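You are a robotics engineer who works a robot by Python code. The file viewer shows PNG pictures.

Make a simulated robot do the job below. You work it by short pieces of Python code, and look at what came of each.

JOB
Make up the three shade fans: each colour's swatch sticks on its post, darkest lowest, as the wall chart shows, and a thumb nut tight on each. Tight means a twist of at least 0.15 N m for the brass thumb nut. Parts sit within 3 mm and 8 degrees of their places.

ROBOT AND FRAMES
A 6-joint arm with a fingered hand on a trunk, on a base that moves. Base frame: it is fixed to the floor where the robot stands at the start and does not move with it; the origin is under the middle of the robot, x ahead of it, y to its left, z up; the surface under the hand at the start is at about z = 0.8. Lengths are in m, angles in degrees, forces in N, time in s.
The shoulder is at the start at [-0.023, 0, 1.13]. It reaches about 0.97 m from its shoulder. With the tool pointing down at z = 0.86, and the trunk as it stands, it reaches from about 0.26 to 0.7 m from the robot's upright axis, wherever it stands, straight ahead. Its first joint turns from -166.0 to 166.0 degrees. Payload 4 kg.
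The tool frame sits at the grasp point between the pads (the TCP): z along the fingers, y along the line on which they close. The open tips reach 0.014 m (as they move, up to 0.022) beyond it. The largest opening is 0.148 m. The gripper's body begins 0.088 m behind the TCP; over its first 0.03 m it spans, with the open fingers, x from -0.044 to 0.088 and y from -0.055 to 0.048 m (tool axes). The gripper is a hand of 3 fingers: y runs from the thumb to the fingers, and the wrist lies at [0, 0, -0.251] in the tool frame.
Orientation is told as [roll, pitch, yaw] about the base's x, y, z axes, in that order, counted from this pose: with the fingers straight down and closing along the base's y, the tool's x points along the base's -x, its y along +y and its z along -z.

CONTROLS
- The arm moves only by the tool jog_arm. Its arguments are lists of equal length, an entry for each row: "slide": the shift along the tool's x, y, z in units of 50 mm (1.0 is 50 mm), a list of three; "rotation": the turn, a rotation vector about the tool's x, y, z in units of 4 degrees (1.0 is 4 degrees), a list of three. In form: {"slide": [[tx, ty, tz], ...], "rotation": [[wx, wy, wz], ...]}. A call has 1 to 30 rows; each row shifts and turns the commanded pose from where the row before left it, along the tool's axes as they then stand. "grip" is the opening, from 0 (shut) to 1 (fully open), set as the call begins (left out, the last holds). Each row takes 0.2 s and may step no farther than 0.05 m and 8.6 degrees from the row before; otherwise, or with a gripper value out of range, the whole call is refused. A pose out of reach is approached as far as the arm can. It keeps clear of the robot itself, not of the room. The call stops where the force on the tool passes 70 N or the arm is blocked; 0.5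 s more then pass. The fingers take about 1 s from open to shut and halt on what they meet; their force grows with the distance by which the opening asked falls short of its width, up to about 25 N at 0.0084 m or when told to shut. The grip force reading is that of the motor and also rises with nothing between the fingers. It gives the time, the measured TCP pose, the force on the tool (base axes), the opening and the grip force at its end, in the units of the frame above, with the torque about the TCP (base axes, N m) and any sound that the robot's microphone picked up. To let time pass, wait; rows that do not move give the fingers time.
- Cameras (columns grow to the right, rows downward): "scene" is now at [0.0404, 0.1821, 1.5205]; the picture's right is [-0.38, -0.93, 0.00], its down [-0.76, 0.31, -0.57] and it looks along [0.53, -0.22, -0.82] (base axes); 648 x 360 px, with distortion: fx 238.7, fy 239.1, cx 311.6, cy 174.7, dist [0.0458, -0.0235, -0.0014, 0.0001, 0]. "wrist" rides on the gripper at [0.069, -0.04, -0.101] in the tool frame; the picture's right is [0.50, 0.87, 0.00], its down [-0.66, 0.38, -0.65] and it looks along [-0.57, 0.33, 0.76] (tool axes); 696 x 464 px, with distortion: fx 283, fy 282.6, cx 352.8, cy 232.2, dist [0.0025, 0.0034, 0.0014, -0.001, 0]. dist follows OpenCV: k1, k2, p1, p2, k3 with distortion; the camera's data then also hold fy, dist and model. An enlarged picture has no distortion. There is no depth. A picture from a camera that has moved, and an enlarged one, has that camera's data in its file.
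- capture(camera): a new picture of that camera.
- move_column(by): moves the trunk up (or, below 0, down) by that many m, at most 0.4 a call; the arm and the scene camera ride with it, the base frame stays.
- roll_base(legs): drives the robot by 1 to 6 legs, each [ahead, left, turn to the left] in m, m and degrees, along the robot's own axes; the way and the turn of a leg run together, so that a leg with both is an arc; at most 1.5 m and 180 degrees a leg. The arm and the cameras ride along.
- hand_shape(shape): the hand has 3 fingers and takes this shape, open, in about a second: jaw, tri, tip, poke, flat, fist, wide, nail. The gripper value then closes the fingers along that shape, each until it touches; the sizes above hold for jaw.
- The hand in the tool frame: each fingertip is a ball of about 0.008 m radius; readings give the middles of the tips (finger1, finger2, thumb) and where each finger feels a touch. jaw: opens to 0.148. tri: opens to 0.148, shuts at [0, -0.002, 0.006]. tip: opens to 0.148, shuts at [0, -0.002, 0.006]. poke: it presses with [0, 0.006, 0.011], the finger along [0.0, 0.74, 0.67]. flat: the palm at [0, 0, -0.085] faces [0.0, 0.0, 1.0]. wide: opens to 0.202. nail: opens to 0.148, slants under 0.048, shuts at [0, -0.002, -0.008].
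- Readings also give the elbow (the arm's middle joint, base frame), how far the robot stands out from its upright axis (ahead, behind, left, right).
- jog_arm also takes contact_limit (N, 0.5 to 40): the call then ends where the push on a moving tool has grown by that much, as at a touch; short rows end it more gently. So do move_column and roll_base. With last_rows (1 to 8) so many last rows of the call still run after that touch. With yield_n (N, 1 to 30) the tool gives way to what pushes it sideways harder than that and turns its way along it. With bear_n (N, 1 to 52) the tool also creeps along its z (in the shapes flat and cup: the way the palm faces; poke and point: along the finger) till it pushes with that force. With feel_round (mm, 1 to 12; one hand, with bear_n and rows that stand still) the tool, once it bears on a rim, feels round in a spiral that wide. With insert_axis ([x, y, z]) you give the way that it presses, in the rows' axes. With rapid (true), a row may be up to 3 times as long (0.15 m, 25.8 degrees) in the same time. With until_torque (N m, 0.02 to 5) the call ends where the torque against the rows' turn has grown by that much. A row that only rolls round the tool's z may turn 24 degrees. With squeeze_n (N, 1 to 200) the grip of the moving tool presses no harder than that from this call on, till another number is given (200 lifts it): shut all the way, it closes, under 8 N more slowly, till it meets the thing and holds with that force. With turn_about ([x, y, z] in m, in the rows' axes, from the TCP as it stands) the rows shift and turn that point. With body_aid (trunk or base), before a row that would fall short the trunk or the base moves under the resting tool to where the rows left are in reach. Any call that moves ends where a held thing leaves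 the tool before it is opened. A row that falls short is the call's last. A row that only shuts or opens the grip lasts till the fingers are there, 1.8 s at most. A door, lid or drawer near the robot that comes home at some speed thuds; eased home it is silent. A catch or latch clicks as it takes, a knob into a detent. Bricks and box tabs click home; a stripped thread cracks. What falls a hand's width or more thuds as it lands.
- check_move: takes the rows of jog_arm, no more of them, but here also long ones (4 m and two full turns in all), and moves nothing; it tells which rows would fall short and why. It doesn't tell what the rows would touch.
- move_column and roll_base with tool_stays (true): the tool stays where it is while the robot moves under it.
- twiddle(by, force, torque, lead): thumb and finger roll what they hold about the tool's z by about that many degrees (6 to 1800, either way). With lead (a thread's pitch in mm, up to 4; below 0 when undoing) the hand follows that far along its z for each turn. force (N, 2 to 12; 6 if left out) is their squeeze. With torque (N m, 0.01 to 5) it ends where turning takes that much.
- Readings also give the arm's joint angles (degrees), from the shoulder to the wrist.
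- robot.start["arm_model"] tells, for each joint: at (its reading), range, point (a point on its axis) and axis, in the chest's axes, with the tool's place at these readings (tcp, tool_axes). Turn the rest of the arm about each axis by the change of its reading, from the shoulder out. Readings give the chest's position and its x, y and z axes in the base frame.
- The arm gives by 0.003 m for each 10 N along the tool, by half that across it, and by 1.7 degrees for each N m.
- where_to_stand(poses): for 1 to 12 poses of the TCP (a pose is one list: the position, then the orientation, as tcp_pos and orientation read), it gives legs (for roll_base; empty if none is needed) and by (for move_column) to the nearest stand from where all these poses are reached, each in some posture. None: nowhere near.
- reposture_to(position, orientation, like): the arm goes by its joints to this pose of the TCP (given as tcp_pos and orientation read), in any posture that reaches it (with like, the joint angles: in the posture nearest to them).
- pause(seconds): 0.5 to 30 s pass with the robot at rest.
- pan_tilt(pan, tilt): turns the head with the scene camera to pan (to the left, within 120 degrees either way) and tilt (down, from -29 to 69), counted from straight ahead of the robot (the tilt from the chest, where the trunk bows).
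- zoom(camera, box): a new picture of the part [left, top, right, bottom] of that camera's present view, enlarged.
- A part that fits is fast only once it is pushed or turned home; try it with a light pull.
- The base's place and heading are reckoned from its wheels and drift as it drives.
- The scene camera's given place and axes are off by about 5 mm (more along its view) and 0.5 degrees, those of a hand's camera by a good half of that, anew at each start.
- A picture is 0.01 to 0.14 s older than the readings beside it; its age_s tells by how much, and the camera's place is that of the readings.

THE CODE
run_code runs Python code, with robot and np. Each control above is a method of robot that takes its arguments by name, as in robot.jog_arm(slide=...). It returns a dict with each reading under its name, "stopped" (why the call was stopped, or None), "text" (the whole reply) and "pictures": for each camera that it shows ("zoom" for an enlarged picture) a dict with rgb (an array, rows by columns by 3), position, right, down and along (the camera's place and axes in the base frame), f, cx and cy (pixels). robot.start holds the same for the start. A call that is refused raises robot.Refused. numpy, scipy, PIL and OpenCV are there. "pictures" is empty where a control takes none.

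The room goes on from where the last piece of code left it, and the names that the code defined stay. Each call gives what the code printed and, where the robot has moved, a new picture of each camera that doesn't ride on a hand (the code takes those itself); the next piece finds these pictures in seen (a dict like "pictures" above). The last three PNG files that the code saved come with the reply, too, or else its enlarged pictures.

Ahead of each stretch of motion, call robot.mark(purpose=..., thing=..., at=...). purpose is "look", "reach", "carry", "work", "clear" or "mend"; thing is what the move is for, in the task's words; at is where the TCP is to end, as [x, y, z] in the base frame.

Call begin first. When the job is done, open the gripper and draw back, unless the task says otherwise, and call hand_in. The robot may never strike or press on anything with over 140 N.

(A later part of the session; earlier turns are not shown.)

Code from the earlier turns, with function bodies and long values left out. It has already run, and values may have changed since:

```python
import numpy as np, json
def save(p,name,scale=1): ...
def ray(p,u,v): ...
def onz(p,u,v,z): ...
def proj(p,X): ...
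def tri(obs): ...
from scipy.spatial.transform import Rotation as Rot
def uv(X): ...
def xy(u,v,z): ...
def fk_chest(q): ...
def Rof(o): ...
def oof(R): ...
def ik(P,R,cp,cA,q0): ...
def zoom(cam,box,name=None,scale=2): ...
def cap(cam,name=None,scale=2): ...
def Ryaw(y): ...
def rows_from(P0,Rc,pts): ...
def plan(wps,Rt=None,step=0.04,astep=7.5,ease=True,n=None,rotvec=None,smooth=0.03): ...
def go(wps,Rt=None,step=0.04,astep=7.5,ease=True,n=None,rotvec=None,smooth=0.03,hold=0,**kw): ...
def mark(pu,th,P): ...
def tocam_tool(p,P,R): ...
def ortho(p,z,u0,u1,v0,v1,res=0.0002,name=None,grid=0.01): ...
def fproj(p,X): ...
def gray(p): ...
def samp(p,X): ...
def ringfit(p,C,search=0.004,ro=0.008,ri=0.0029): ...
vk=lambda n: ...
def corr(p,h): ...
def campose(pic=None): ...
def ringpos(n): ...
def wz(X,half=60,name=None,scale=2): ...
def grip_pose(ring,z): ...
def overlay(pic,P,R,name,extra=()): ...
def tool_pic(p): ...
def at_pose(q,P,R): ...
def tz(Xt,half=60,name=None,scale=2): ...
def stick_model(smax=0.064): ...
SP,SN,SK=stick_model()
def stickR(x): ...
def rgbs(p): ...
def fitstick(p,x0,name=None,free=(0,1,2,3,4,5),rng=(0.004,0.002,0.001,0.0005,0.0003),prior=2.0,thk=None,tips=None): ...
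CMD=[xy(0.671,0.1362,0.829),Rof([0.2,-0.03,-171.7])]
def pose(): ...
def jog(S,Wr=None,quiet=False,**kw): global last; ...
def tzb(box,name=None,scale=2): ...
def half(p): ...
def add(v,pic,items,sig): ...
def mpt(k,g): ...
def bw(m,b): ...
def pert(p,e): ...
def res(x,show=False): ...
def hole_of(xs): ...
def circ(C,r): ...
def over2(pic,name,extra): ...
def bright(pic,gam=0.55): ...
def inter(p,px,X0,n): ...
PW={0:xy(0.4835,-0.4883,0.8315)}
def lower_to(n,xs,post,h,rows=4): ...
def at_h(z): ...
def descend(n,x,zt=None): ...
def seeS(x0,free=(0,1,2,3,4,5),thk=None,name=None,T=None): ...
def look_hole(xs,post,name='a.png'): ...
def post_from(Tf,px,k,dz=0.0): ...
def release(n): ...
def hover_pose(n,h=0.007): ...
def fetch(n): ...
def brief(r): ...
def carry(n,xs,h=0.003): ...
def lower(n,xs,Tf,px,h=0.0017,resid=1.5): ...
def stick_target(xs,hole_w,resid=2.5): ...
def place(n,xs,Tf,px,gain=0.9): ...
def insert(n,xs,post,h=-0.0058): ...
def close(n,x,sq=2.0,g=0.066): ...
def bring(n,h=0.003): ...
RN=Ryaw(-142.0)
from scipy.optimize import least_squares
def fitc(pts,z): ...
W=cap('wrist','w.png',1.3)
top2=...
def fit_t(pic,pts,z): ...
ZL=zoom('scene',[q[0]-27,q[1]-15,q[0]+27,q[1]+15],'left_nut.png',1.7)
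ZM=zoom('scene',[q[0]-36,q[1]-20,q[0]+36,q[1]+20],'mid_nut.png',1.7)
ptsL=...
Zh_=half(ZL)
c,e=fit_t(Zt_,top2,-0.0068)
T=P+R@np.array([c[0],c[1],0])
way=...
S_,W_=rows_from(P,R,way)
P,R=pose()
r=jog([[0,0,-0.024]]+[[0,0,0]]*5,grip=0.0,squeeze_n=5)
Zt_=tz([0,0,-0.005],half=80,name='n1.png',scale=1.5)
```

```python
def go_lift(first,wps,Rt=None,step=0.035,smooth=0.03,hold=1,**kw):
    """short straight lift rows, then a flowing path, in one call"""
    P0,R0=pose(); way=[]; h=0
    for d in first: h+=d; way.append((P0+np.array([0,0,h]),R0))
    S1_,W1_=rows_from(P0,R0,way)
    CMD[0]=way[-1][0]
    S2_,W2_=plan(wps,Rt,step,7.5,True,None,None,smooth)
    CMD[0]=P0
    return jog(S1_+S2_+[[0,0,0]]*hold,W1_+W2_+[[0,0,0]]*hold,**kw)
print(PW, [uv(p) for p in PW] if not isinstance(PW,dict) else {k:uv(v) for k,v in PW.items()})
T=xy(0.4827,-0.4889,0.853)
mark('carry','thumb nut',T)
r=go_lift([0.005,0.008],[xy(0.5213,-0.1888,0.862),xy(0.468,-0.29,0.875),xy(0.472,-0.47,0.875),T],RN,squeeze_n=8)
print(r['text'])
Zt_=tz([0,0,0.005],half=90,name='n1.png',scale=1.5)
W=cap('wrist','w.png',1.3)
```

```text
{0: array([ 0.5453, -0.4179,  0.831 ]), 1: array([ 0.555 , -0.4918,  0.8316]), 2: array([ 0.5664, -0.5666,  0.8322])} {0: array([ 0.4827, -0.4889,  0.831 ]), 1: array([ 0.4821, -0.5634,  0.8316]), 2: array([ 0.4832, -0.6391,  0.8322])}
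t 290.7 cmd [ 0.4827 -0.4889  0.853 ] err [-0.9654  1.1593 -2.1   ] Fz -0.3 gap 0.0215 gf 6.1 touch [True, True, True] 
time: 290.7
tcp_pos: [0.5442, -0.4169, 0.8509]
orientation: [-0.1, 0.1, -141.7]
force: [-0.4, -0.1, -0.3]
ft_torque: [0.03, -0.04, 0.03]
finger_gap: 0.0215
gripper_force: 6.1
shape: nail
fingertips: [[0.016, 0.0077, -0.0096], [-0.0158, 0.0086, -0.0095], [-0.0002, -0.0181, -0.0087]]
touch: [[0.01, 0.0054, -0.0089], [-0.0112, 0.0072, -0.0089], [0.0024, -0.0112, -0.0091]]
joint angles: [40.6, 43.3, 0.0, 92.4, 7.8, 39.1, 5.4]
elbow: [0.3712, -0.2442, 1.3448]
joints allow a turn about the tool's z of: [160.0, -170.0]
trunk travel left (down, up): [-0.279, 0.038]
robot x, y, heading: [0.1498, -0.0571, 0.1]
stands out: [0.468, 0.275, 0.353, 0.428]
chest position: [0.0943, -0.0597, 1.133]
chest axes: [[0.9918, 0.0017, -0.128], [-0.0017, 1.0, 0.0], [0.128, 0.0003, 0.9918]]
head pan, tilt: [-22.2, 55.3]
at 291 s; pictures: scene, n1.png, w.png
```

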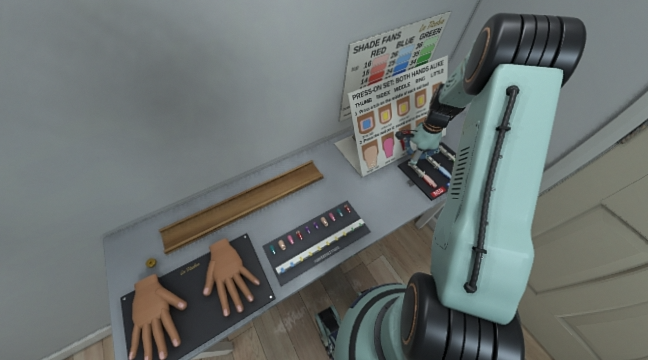

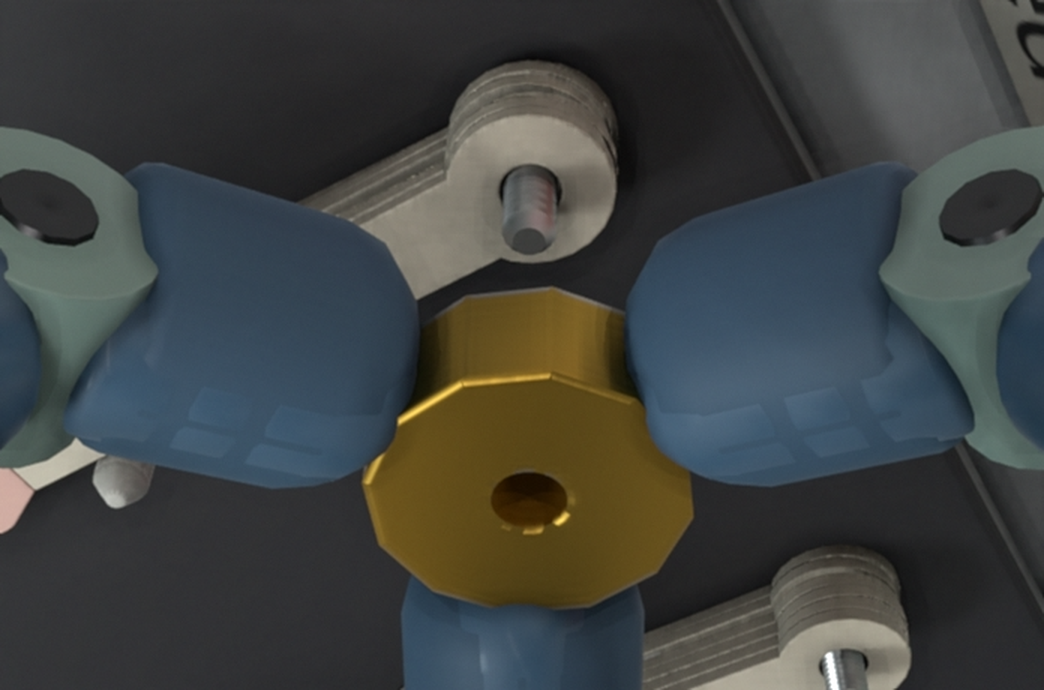

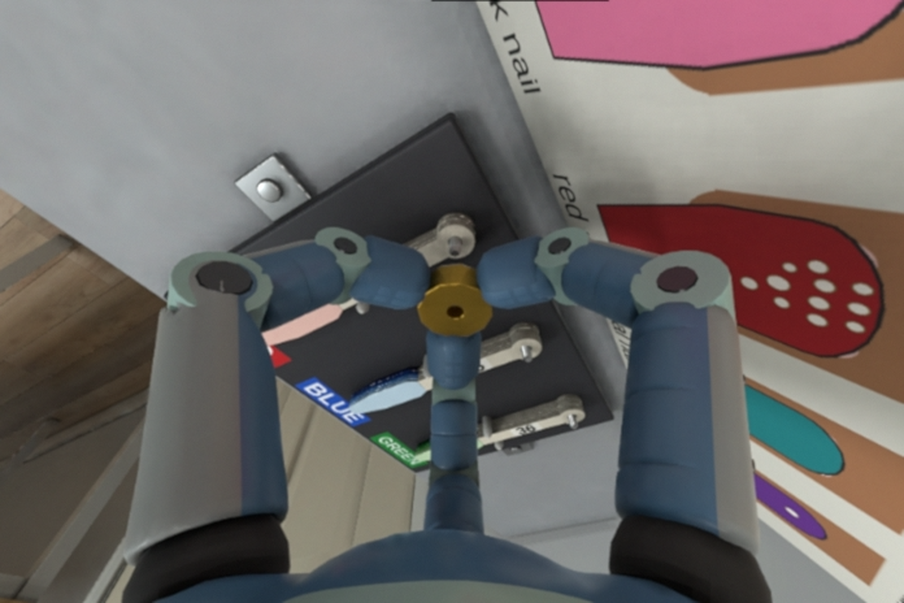

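```python
Za=tzb([300,140,400,207],'a.png',1.5)
Zb_=tzb([360,235,480,345],'b.png',1.5)
Zc_=tzb([305,195,395,255],'c.png',1.5)
```

```text
at 291 s; pictures: a.png, b.png, c.png
```

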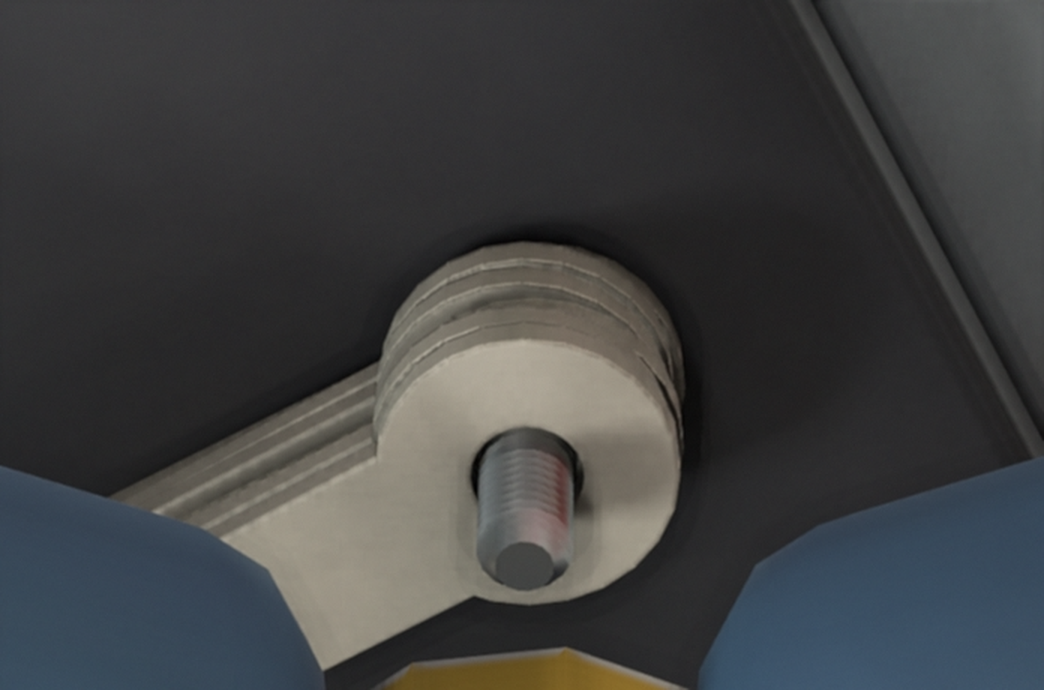

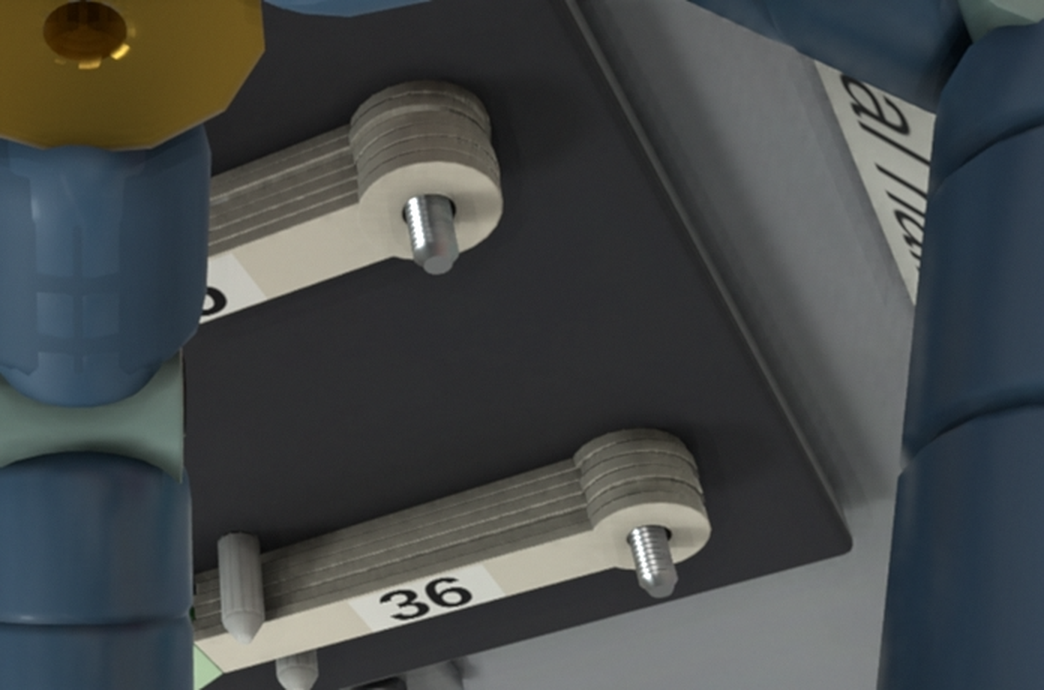

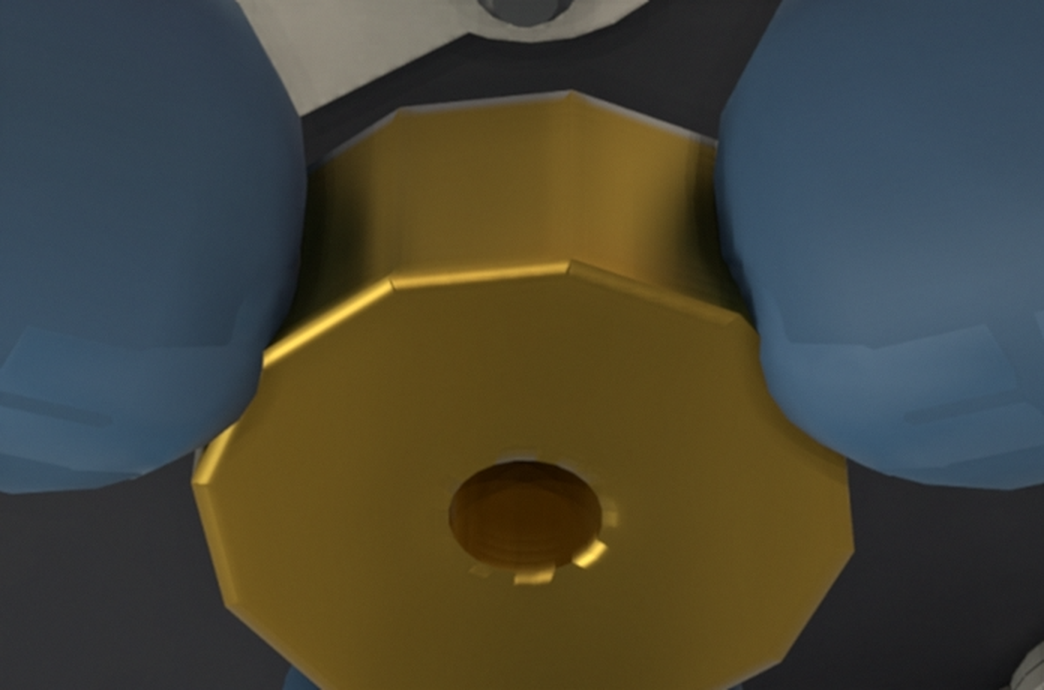

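```python
def px(a,b,s=1.5): return ((a+0.5)/s-0.5,(b+0.5)/s-0.5)
for zt in (0.018,0.020,0.022,0.024):
    A=onz(Za,*px(524,565),zt); B=onz(Zb_,*px(438,265),zt); C=onz(Zb_,*px(659,590),zt)
    print(zt,A*1000,np.linalg.norm(B-A),np.linalg.norm(C-B))
print('ring r',np.linalg.norm(SP[SK==0][:,:2],axis=1).mean(), np.unique(SK))
ring=np.array([px(*p_) for p_ in [(526,338),(450,356),(400,395),(600,355),(655,400),(681,470),(672,520),(640,566),(590,594),(530,604)]])
for zt in (0.026,0.028,0.030,0.032):
    c,e=fit_t(Za,ring,zt); print(zt,c*1000,e*1000)
RNUT=0.01242
def fitnut(pic,top,bot,x0=(0,0,-0.013,0,0,-30,0.010),fixh=None):
    def model(x):
        Rm=Rot.from_rotvec(np.radians([x[3],x[4],0])).as_matrix()
        h=x[6] if fixh is None else fixh
        f=lambda k,z: x[:3]+Rm@np.array([RNUT*np.cos(np.radians(x[5]+30*k)),RNUT*np.sin(np.radians(x[5]+30*k)),z])
        return [f(k,0) for k,_ in top]+[f(k,h) for k,_ in bot],Rm,h
    obs=np.array([p_ for _,p_ in top]+[p_ for _,p_ in bot])
    s=least_squares(lambda x:np.r_[(fproj(pic,np.array(model(x)[0]))-obs).ravel(),1e-3*(x[6]-0.01)],np.array(x0,float),x_scale=[1e-3]*3+[1,1,1,1e-3])
    _,Rm,h=model(s.x)
    return s.x,np.abs(s.fun).max(),s.x[:3]+Rm@np.array([0,0,h])
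tp=[(0,px(570,260)),(-1,px(392,277)),(1,px(737,311)),(3,px(854,549)),(4,px(781,662)),(-4,px(227,606)),(-3,px(192,485))]
bt=[(0,px(572,90)),(-1,px(400,107))]
x,e,Bc=fitnut(Zc_,tp,bt); print(x*np.array([1e3]*3+[1]*3+[1e3]),e,Bc*1000)
x,e,Bc=fitnut(Zc_,tp,bt,fixh=0.010); print(x*np.array([1e3]*3+[1]*3+[1e3]),e,Bc*1000)
print('hole',onz(Zc_,*px(525,516),x[2])*1000)
```

```text
0.018 [ 1.7568 -0.7032 18.    ] 0.07436818502915338 0.07418043937124635
0.02 [ 0.5951 -0.0573 20.    ] 0.07559741122798234 0.07540656233606038
0.022 [-0.5665  0.5887 22.    ] 0.07682663742681134 0.07663268530087433
0.024 [-1.7282  1.2347 24.    ] 0.07805586362564035 0.07785880826568832
ring r 0.008 [0 1 2 3 4]
0.026 [ 1.8981 -0.6888  7.9843] 0.10581867725142045
0.028 [ 0.8107 -0.0827  8.1081] 0.10745927683922761
0.03 [-0.2768  0.5235  8.2319] 0.10909986823183157
0.032 [-1.3642  1.1296  8.3557] 0.11074046781384822
[  0.3504   0.4939 -13.948   -0.0099   0.1583 -22.6304  10.1116] 2.0244670458789074 [ 0.3783  0.4956 -3.8365]
[  0.4615   0.431  -14.072    0.0516   0.3081 -22.6285  10.    ] 2.1901614995750833 [ 0.5153  0.422  -4.0721]
hole [  0.482    0.3666 -14.072 ]
at 291 s; pictures: none, as the robot has not moved
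```

```python
zt=0.0191
A=onz(Za,*px(524,565),zt); B=onz(Zb_,*px(438,265),zt); C=onz(Zb_,*px(659,590),zt)
NB=np.array([0.00042,0.00045,-0.0039])
P,R=pose()
d=A-NB-np.array([0,0,0.002]); print(d*1000)
T=P+R@d
mark('carry','thumb nut',T)
r=go([T],RN,n=4,hold=2)
print(r['tcp_pos'],r['orientation'])
Bp,Cp=B-d,C-d
Zb2=tz((Bp+Cp)/2,half=55,name=None)
over2(Zb2,'b.png',[np.array([X_+np.array([0.0015*np.cos(a),0.0015*np.sin(a),0]) for a in np.linspace(0,2*np.pi,25)]) for X_ in (Bp,Cp)])
Zc2=tzb([305,195,395,255],'c.png',1.5)
```

```text
[ 0.6979 -0.798  21.    ]
t 292.0 cmd [ 0.4829 -0.4879  0.832 ] err [-0.459  -0.5853 -1.5   ] Fz -0.71 gap 0.0214 gf 6.1 touch [True, True, True] 
[0.545, -0.4175, 0.8305] [0.0, -0.1, -141.9]
at 292 s; pictures: scene, b.png, c.png
```

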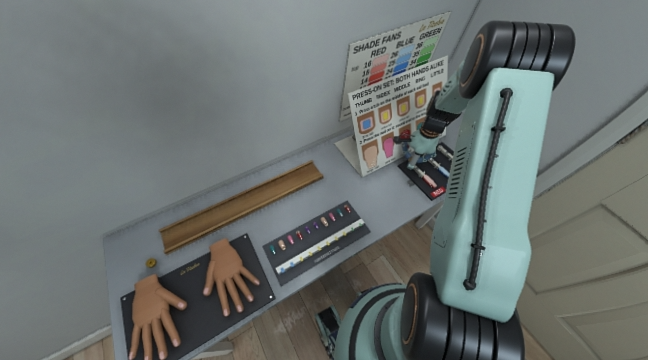

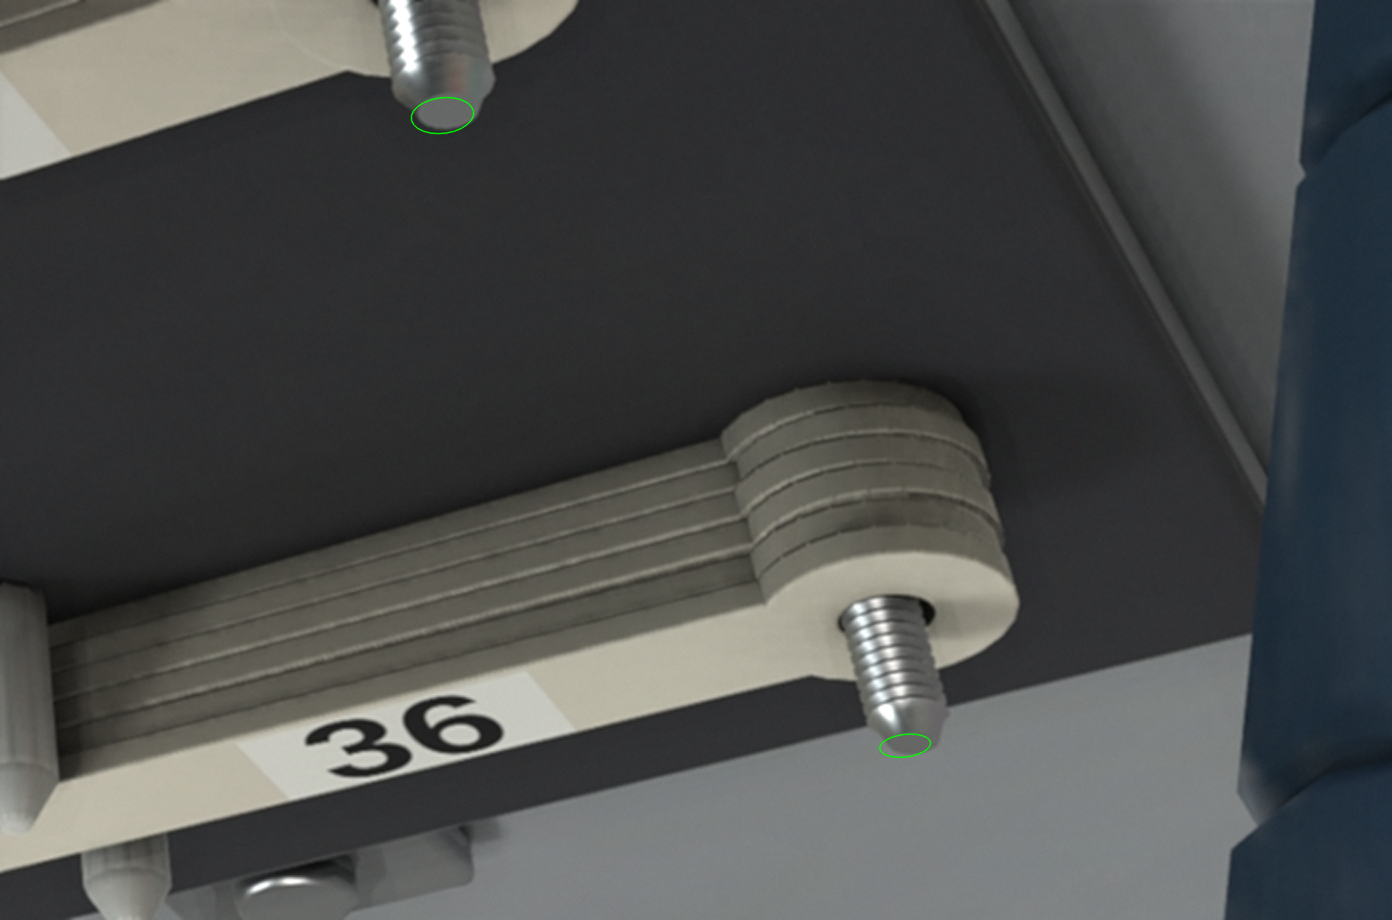

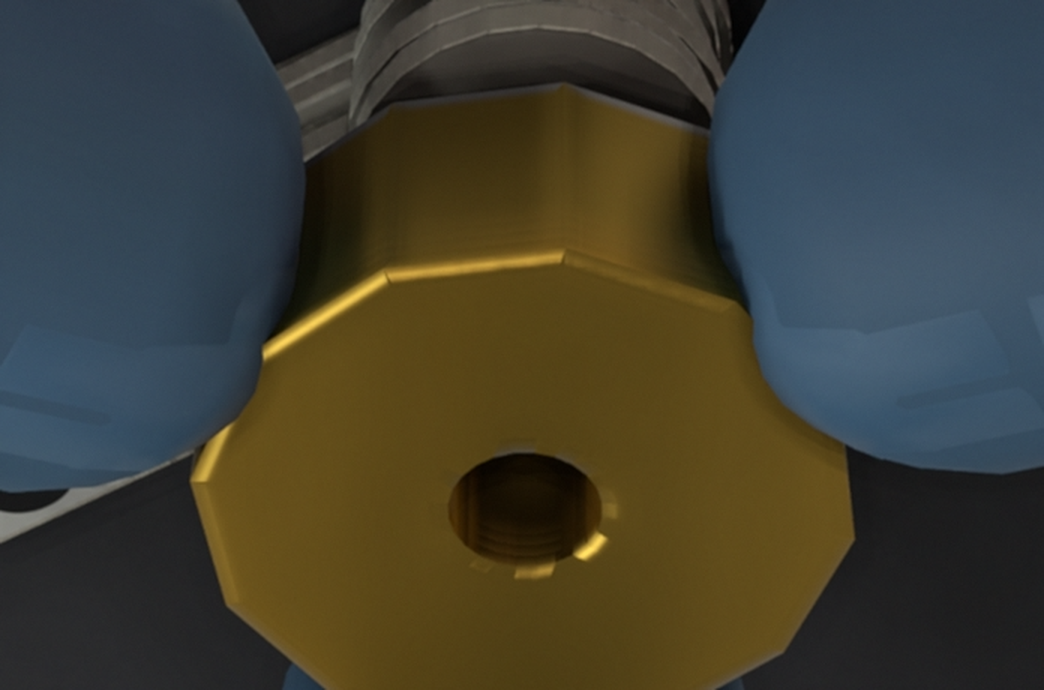

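```python
P,R=pose()
mark('carry','thumb nut',P-np.array([0,0,0.0045]))
r=jog([[0,0,0.04]]+[[0,0,0.02]]*6,contact_limit=2.0)
print(r['text'])
dz=P[2]-pose()[0][2]; print('went',dz)
Bp2,Cp2=Bp-np.array([0,0,dz]),Cp-np.array([0,0,dz])
Zb2=tz((Bp2+Cp2)/2,half=62,name=None)
over2(Zb2,'b.png',[np.array([X_+np.array([0.0015*np.cos(a),0.0015*np.sin(a),0]) for a in np.linspace(0,2*np.pi,25)]) for X_ in (Bp2,Cp2)])
Zc2=tzb([295,185,405,258],'c.png',1.5)
```

```text
t 293.4 cmd [ 0.4829 -0.4879  0.8248] err [-0.8277 -0.3322  0.    ] Fz -1.9 gap 0.021 gf 5.7 touch [True, True, True] STOP stopped in row 5: the force on the tool changed by as much as was asked; the commanded pose now lies on the row's line, as far along as the tool got
time: 293.4
tcp_pos: [0.5446, -0.4173, 0.8248]
orientation: [-0.2, 0.2, -141.7]
force: [0.2, -0.3, -1.9]
ft_torque: [-0.03, 0.0, -0.01]
finger_gap: 0.021
gripper_force: 5.7
shape: nail
fingertips: [[0.0166, 0.0075, -0.0077], [-0.0157, 0.0087, -0.0088], [-0.0002, -0.0181, -0.0087]]
touch: [[0.0116, 0.0055, -0.0079], [-0.0096, 0.0073, -0.0093], [0.002, -0.0121, -0.0097]]
joint angles: [40.3, 46.0, 0.0, 92.1, 8.2, 36.6, 5.1]
elbow: [0.3781, -0.2517, 1.3282]
joints allow a turn about the tool's z of: [160.0, -170.0]
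trunk travel left (down, up): [-0.279, 0.038]
robot x, y, heading: [0.1498, -0.0571, 0.1]
stands out: [0.468, 0.275, 0.353, 0.428]
chest position: [0.0944, -0.0599, 1.133]
chest axes: [[0.9918, 0.0018, -0.1281], [-0.0018, 1.0, 0.0001], [0.1281, 0.0001, 0.9918]]
head pan, tilt: [-22.2, 55.3]
stopped in row 5: the force on the tool changed by as much as was asked; the commanded pose now lies on the row's line, as far along as the tool got
went 0.007199999999999984
at 293 s; pictures: scene, b.png, c.png
```

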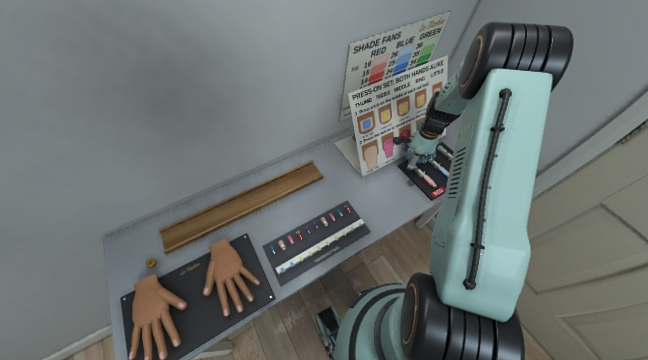

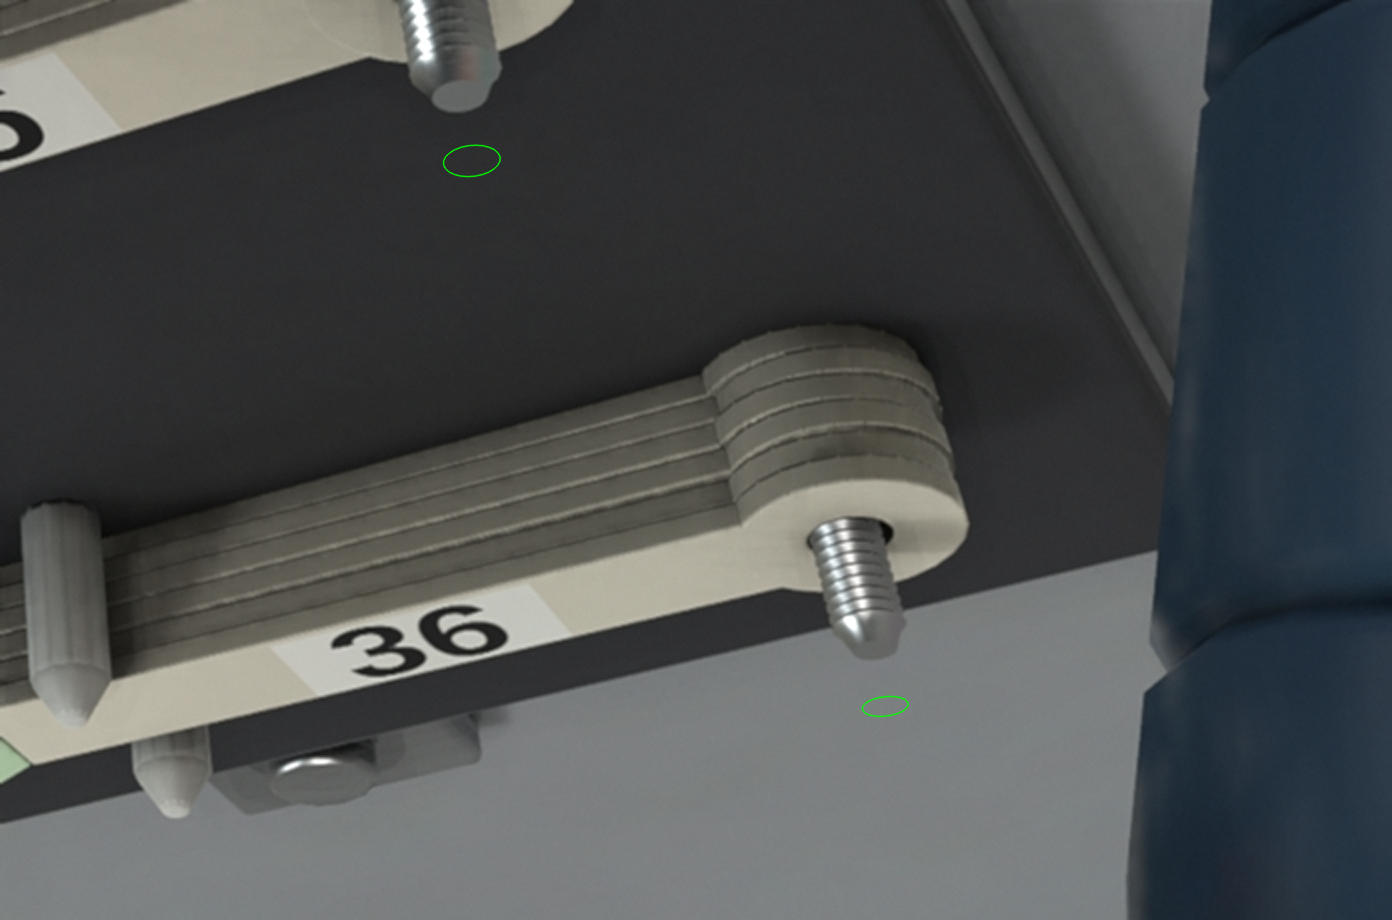

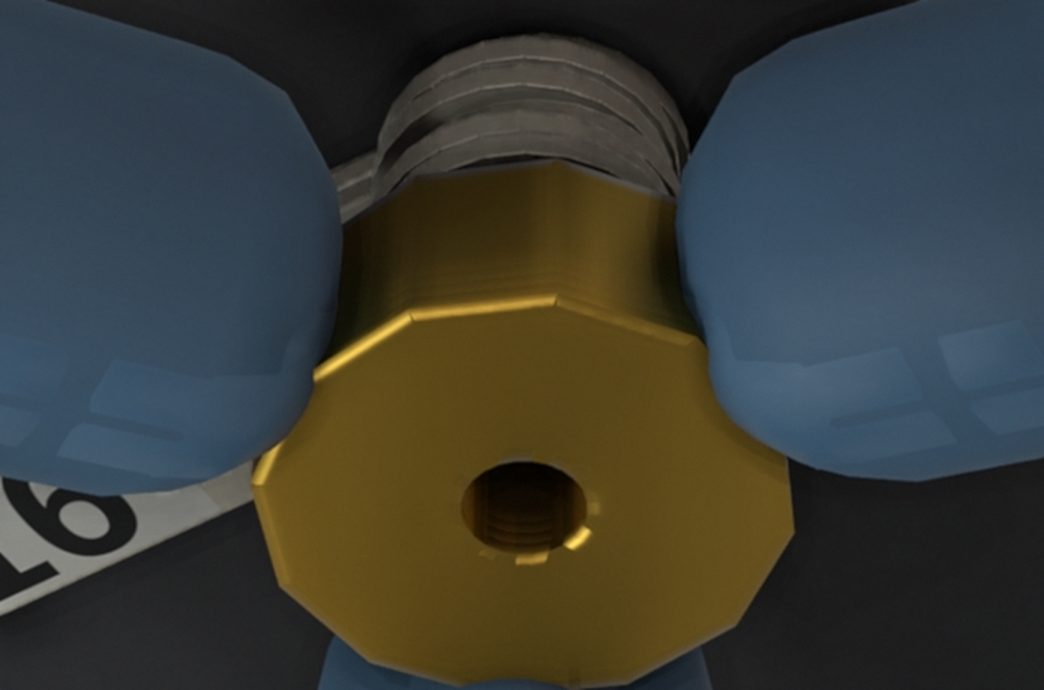

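```python
r=robot.pause(seconds=0.6); print({k:r[k] for k in r if 'force' in k or k in('tcp_pos','ft_torque','orientation','sound')})
Zc2=tzb([295,165,405,238],'c.png',1.5)
Zd2=tzb([295,200,405,273],'d.png',1.5)
```

```text
{'tcp_pos': [0.5449, -0.417, 0.8245], 'orientation': [-0.2, 0.2, -141.7], 'force': [-1.4, -2.2, 0.0], 'mean force': [-0.72, -1.26, -0.74], 'ft_torque': [0.04, -0.01, 0.02], 'gripper_force': 8.2}
at 294 s; pictures: scene, c.png, d.png
```

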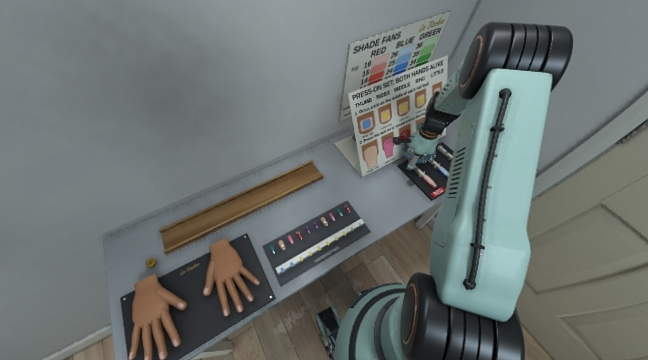

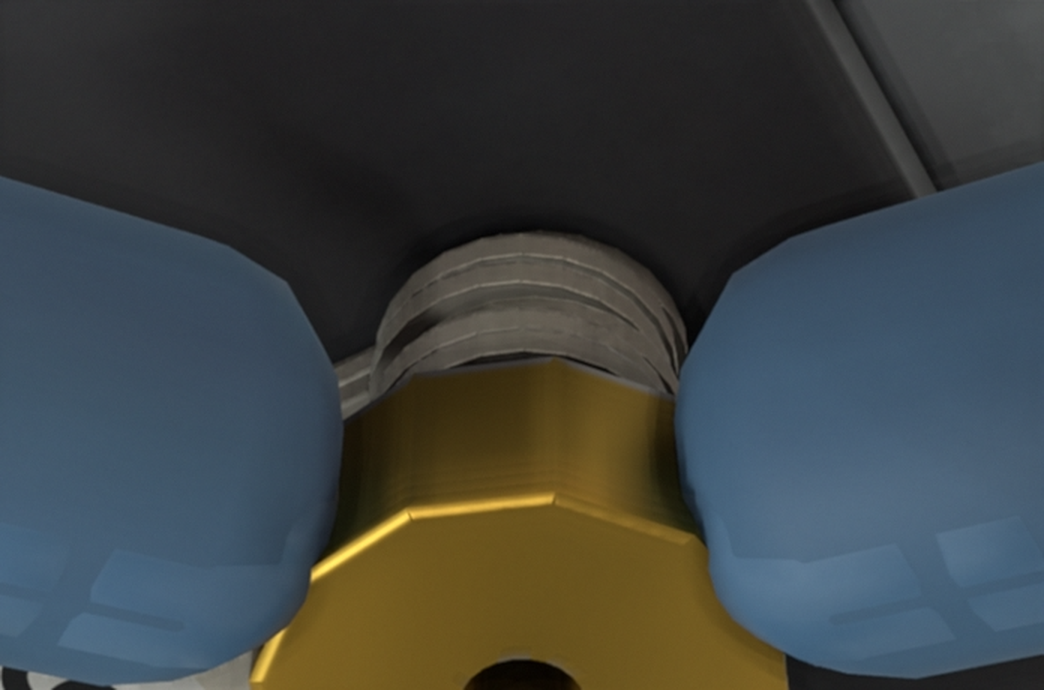

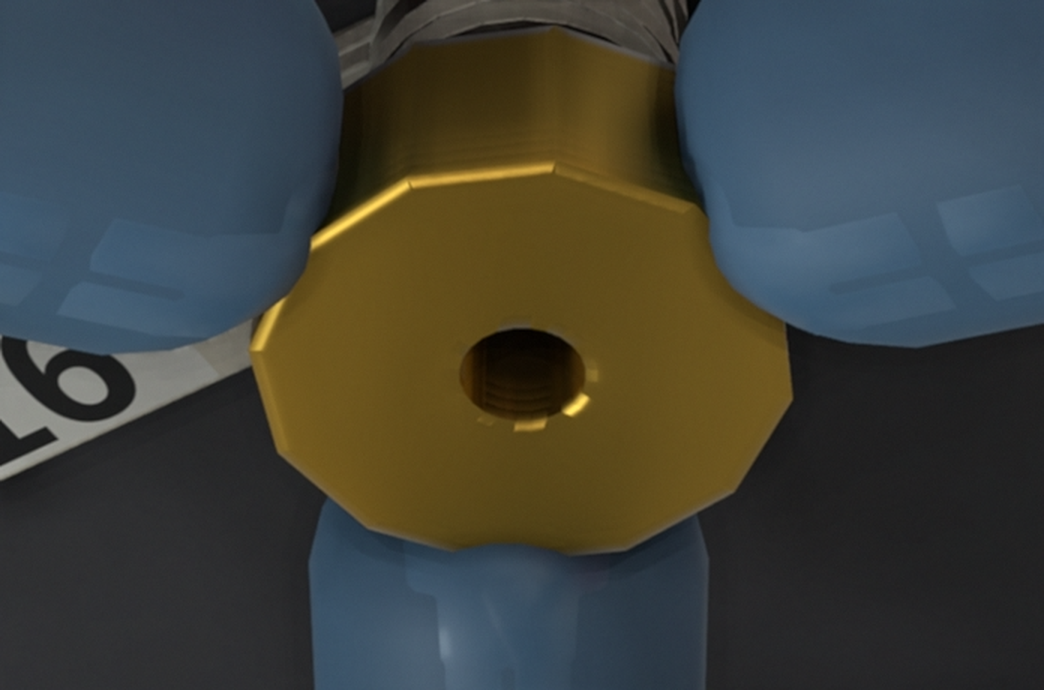

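```python
P,R=pose()
mark('work','thumb nut',P-np.array([0,0,0.0008]))
r=robot.twiddle(by=360,lead=0.8,torque=0.2,force=6); last=r
print(r['text'])
Zc2=tzb([285,175,415,262],'c.png',1.5)
W=cap('wrist','w.png',1.3)
```

```text
time: 321.3
tcp_pos: [0.5449, -0.4176, 0.8247]
orientation: [-0.5, 0.4, -142.0]
force: [0.1, -0.4, -0.2]
mean force: [0.38, 0.13, -0.08]
ft_torque: [-0.02, 0.05, 0.03]
finger_gap: 0.0308
gripper_force: 0.0
shape: nail
fingertips: [[0.0203, 0.012, -0.0078], [-0.0193, 0.0115, -0.0084], [-0.0004, -0.0248, -0.0089]]
joint angles: [40.4, 46.4, 0.0, 91.6, 8.7, 37.1, 4.9]
elbow: [0.3776, -0.2537, 1.3284]
trunk travel left (down, up): [-0.279, 0.038]
robot x, y, heading: [0.1498, -0.0571, 0.1]
stands out: [0.472, 0.275, 0.353, 0.432]
chest position: [0.0944, -0.0598, 1.133]
chest axes: [[0.9918, 0.0017, -0.128], [-0.0018, 1.0, 0.0], [0.128, 0.0002, 0.9918]]
head pan, tilt: [-22.2, 55.3]
fingers rolled: 360.0
strokes: 4
at 321 s; pictures: scene, c.png, w.png
```

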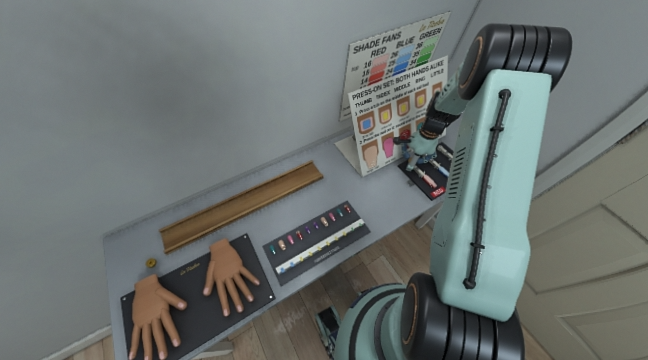

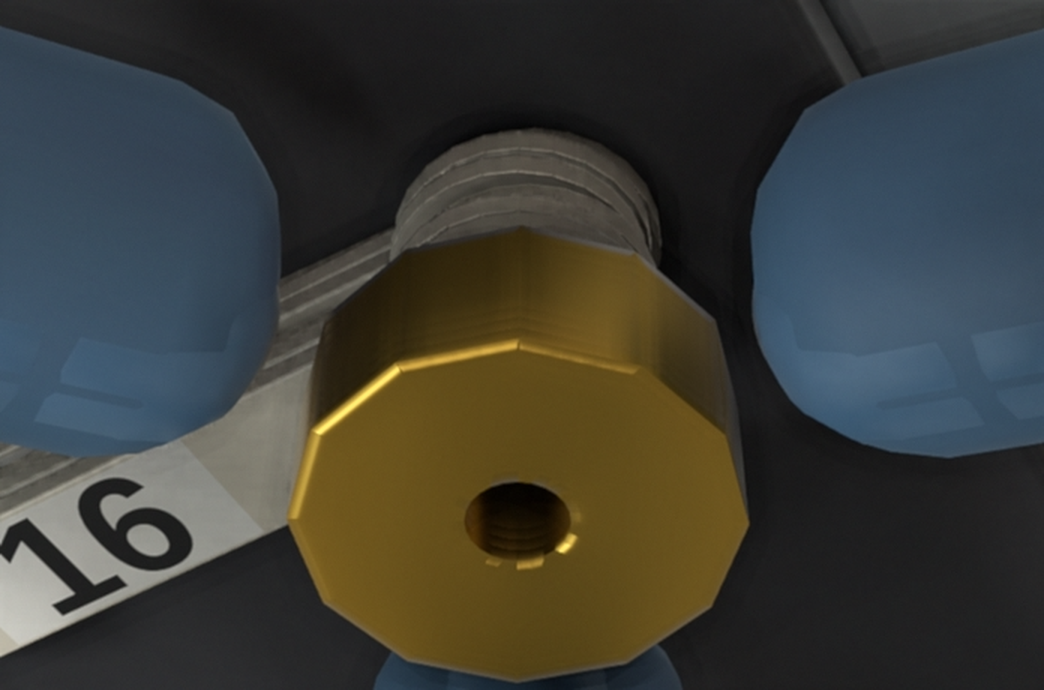

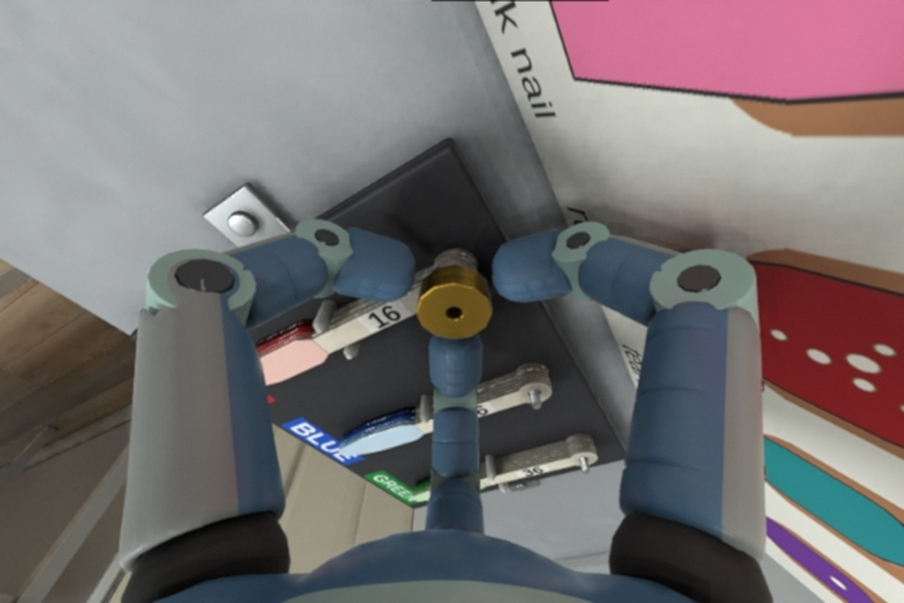

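```python
tp=[(0,px(519,339)),(-1,px(397,365)),(1,px(640,367)),(2,px(726,433)),(3,px(750,521)),(4,px(714,605)),(5,px(629,663)),(6,px(518,684)),(7,px(408,661)),(8,px(323,602)),(9,px(289,519)),(10,px(312,431))]
bt=[(0,px(523,226)),(-1,px(406,251)),(1,px(636,253)),(2,px(717,319))]
x,e,Bc=fitnut(Zc2,tp,bt); print(x*np.array([1e3]*3+[1]*3+[1e3]),e,Bc*1000)
# top stick: label and stem edges give the stack's top
Ze=tzb([255,215,365,288],'d.png',1.5)
Zf_=tzb([385,265,475,370],'e.png',1.5)
```

```text
[  0.5158   0.0726 -14.8228  -0.2923  -0.417  -29.7399   9.8058] 1.5824876927564446 [ 0.4445  0.1226 -5.0173]
at 321 s; pictures: d.png, e.png
```

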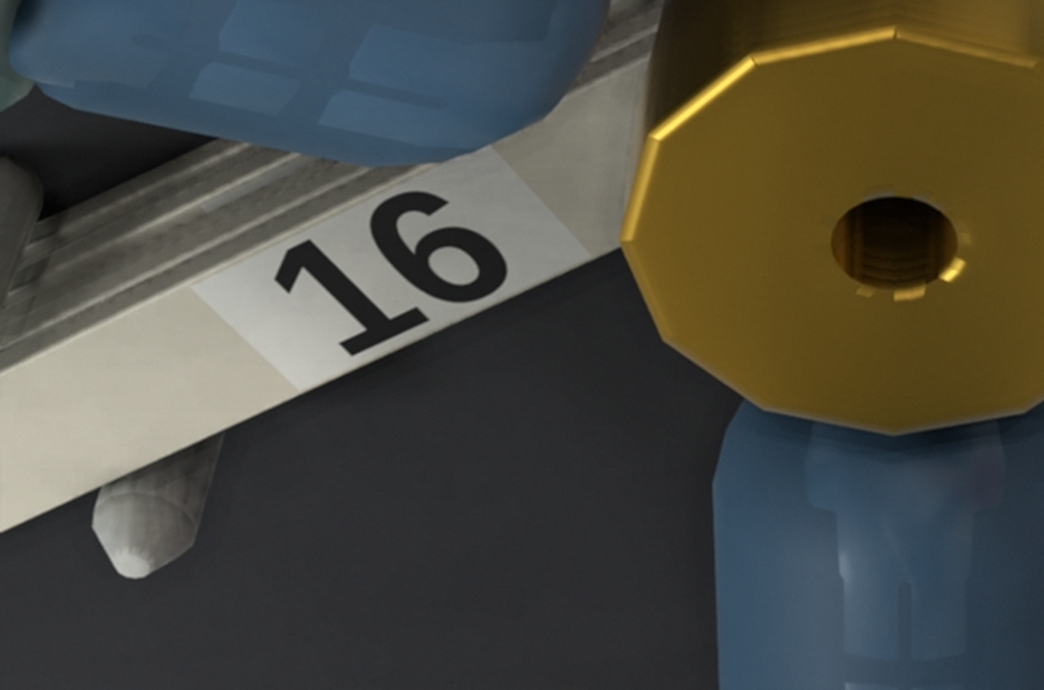

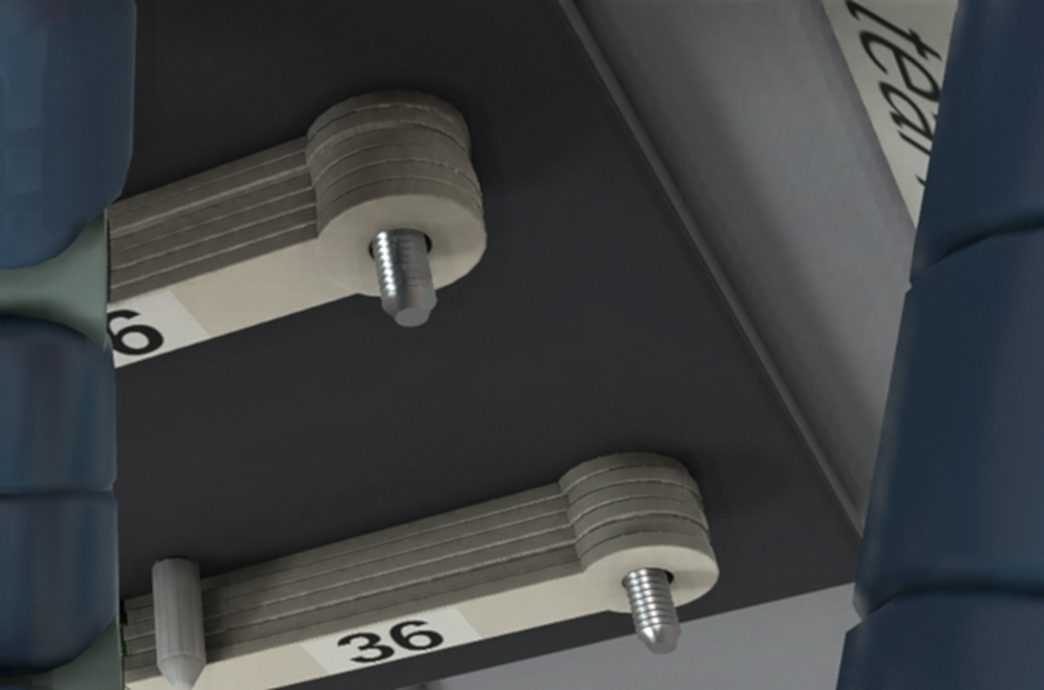

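```python
print('stem half width',np.abs(SP[SK==2][:,1]).mean())
for zt in (-0.002,0.0,0.002,0.004):
    a1,a2=onz(Ze,*px(0,372),zt),onz(Ze,*px(645,57),zt); b1,b2=onz(Ze,*px(0,531),zt),onz(Ze,*px(620,248),zt)
    d=(b2-b1)/np.linalg.norm(b2-b1); n_=np.array([-d[1],d[0],0])
    print(zt,'width',abs(((a1+a2)/2-b1)@n_)*1000,'centre line off the nut axis',(((a1+a2)/2+(b1+b2)/2)/2-Bc)@n_*1000)
for zt in (-0.008,-0.006,-0.004):
    B_=onz(Zf_,*px(410,317),zt); C_=onz(Zf_,*px(662,646),zt); print(zt,np.linalg.norm(C_-B_),np.linalg.norm((B_-Bc)[:2]))
```

```text
stem half width 0.005
-0.002 width 9.687028900489281 centre line off the nut axis -1.8679347563222874
0.0 width 9.878851254954416 centre line off the nut axis -0.5268584218640249
0.002 width 10.07067360941955 centre line off the nut axis 0.8142179125942269
0.004 width 10.262495963884689 centre line off the nut axis 2.1552942470524696
-0.008 0.0761522506784204 0.07469773547605194
-0.006 0.07775545595586081 0.07775758454974652
-0.004 0.07935866123330128 0.08082671192553308
at 321 s; pictures: none, as the robot has not moved
```

```python
CMD[0]=np.array(last['tcp_pos']); 
mark('work','thumb nut',CMD[0]+np.array([0,0,0.0005]))
r=jog([[0,0,-0.06]])
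r=robot.twiddle(by=1440,lead=0.6,torque=0.25,force=8); last=r
print(r['text'])
Zc2=tzb([285,175,415,262],'c.png',1.5)
W=cap('wrist','w.png',1.3)
```

```text
t 321.8 cmd [ 0.4823 -0.4885  0.8277] err [-1.3014  0.0796  0.2   ] Fz -1.3 gap 0.0308 gf 0.1 touch [] 
time: 382.5
tcp_pos: [0.5442, -0.4173, 0.8226]
orientation: [-0.1, -0.8, 77.8]
force: [-0.3, 1.1, -0.6]
mean force: [-0.11, 0.12, -0.53]
ft_torque: [-0.01, -0.03, -0.01]
finger_gap: 0.0297
gripper_force: 0.1
shape: nail
fingertips: [[0.0197, 0.0109, -0.0083], [-0.0198, 0.0117, -0.0085], [-0.0001, -0.0226, -0.0083]]
joint angles: [40.6, 46.5, 0.0, 91.6, 9.1, 37.0, 144.5]
elbow: [0.3786, -0.2535, 1.332]
trunk travel left (down, up): [-0.279, 0.038]
robot x, y, heading: [0.1498, -0.0571, 0.1]
stands out: [0.471, 0.275, 0.353, 0.463]
chest position: [0.0944, -0.0598, 1.133]
chest axes: [[0.9918, 0.0017, -0.128], [-0.0018, 1.0, 0.0], [0.128, 0.0002, 0.9918]]
head pan, tilt: [-22.2, 55.3]
fingers rolled: 1040.0
strokes: 7
at 383 s; pictures: scene, c.png, w.png
```

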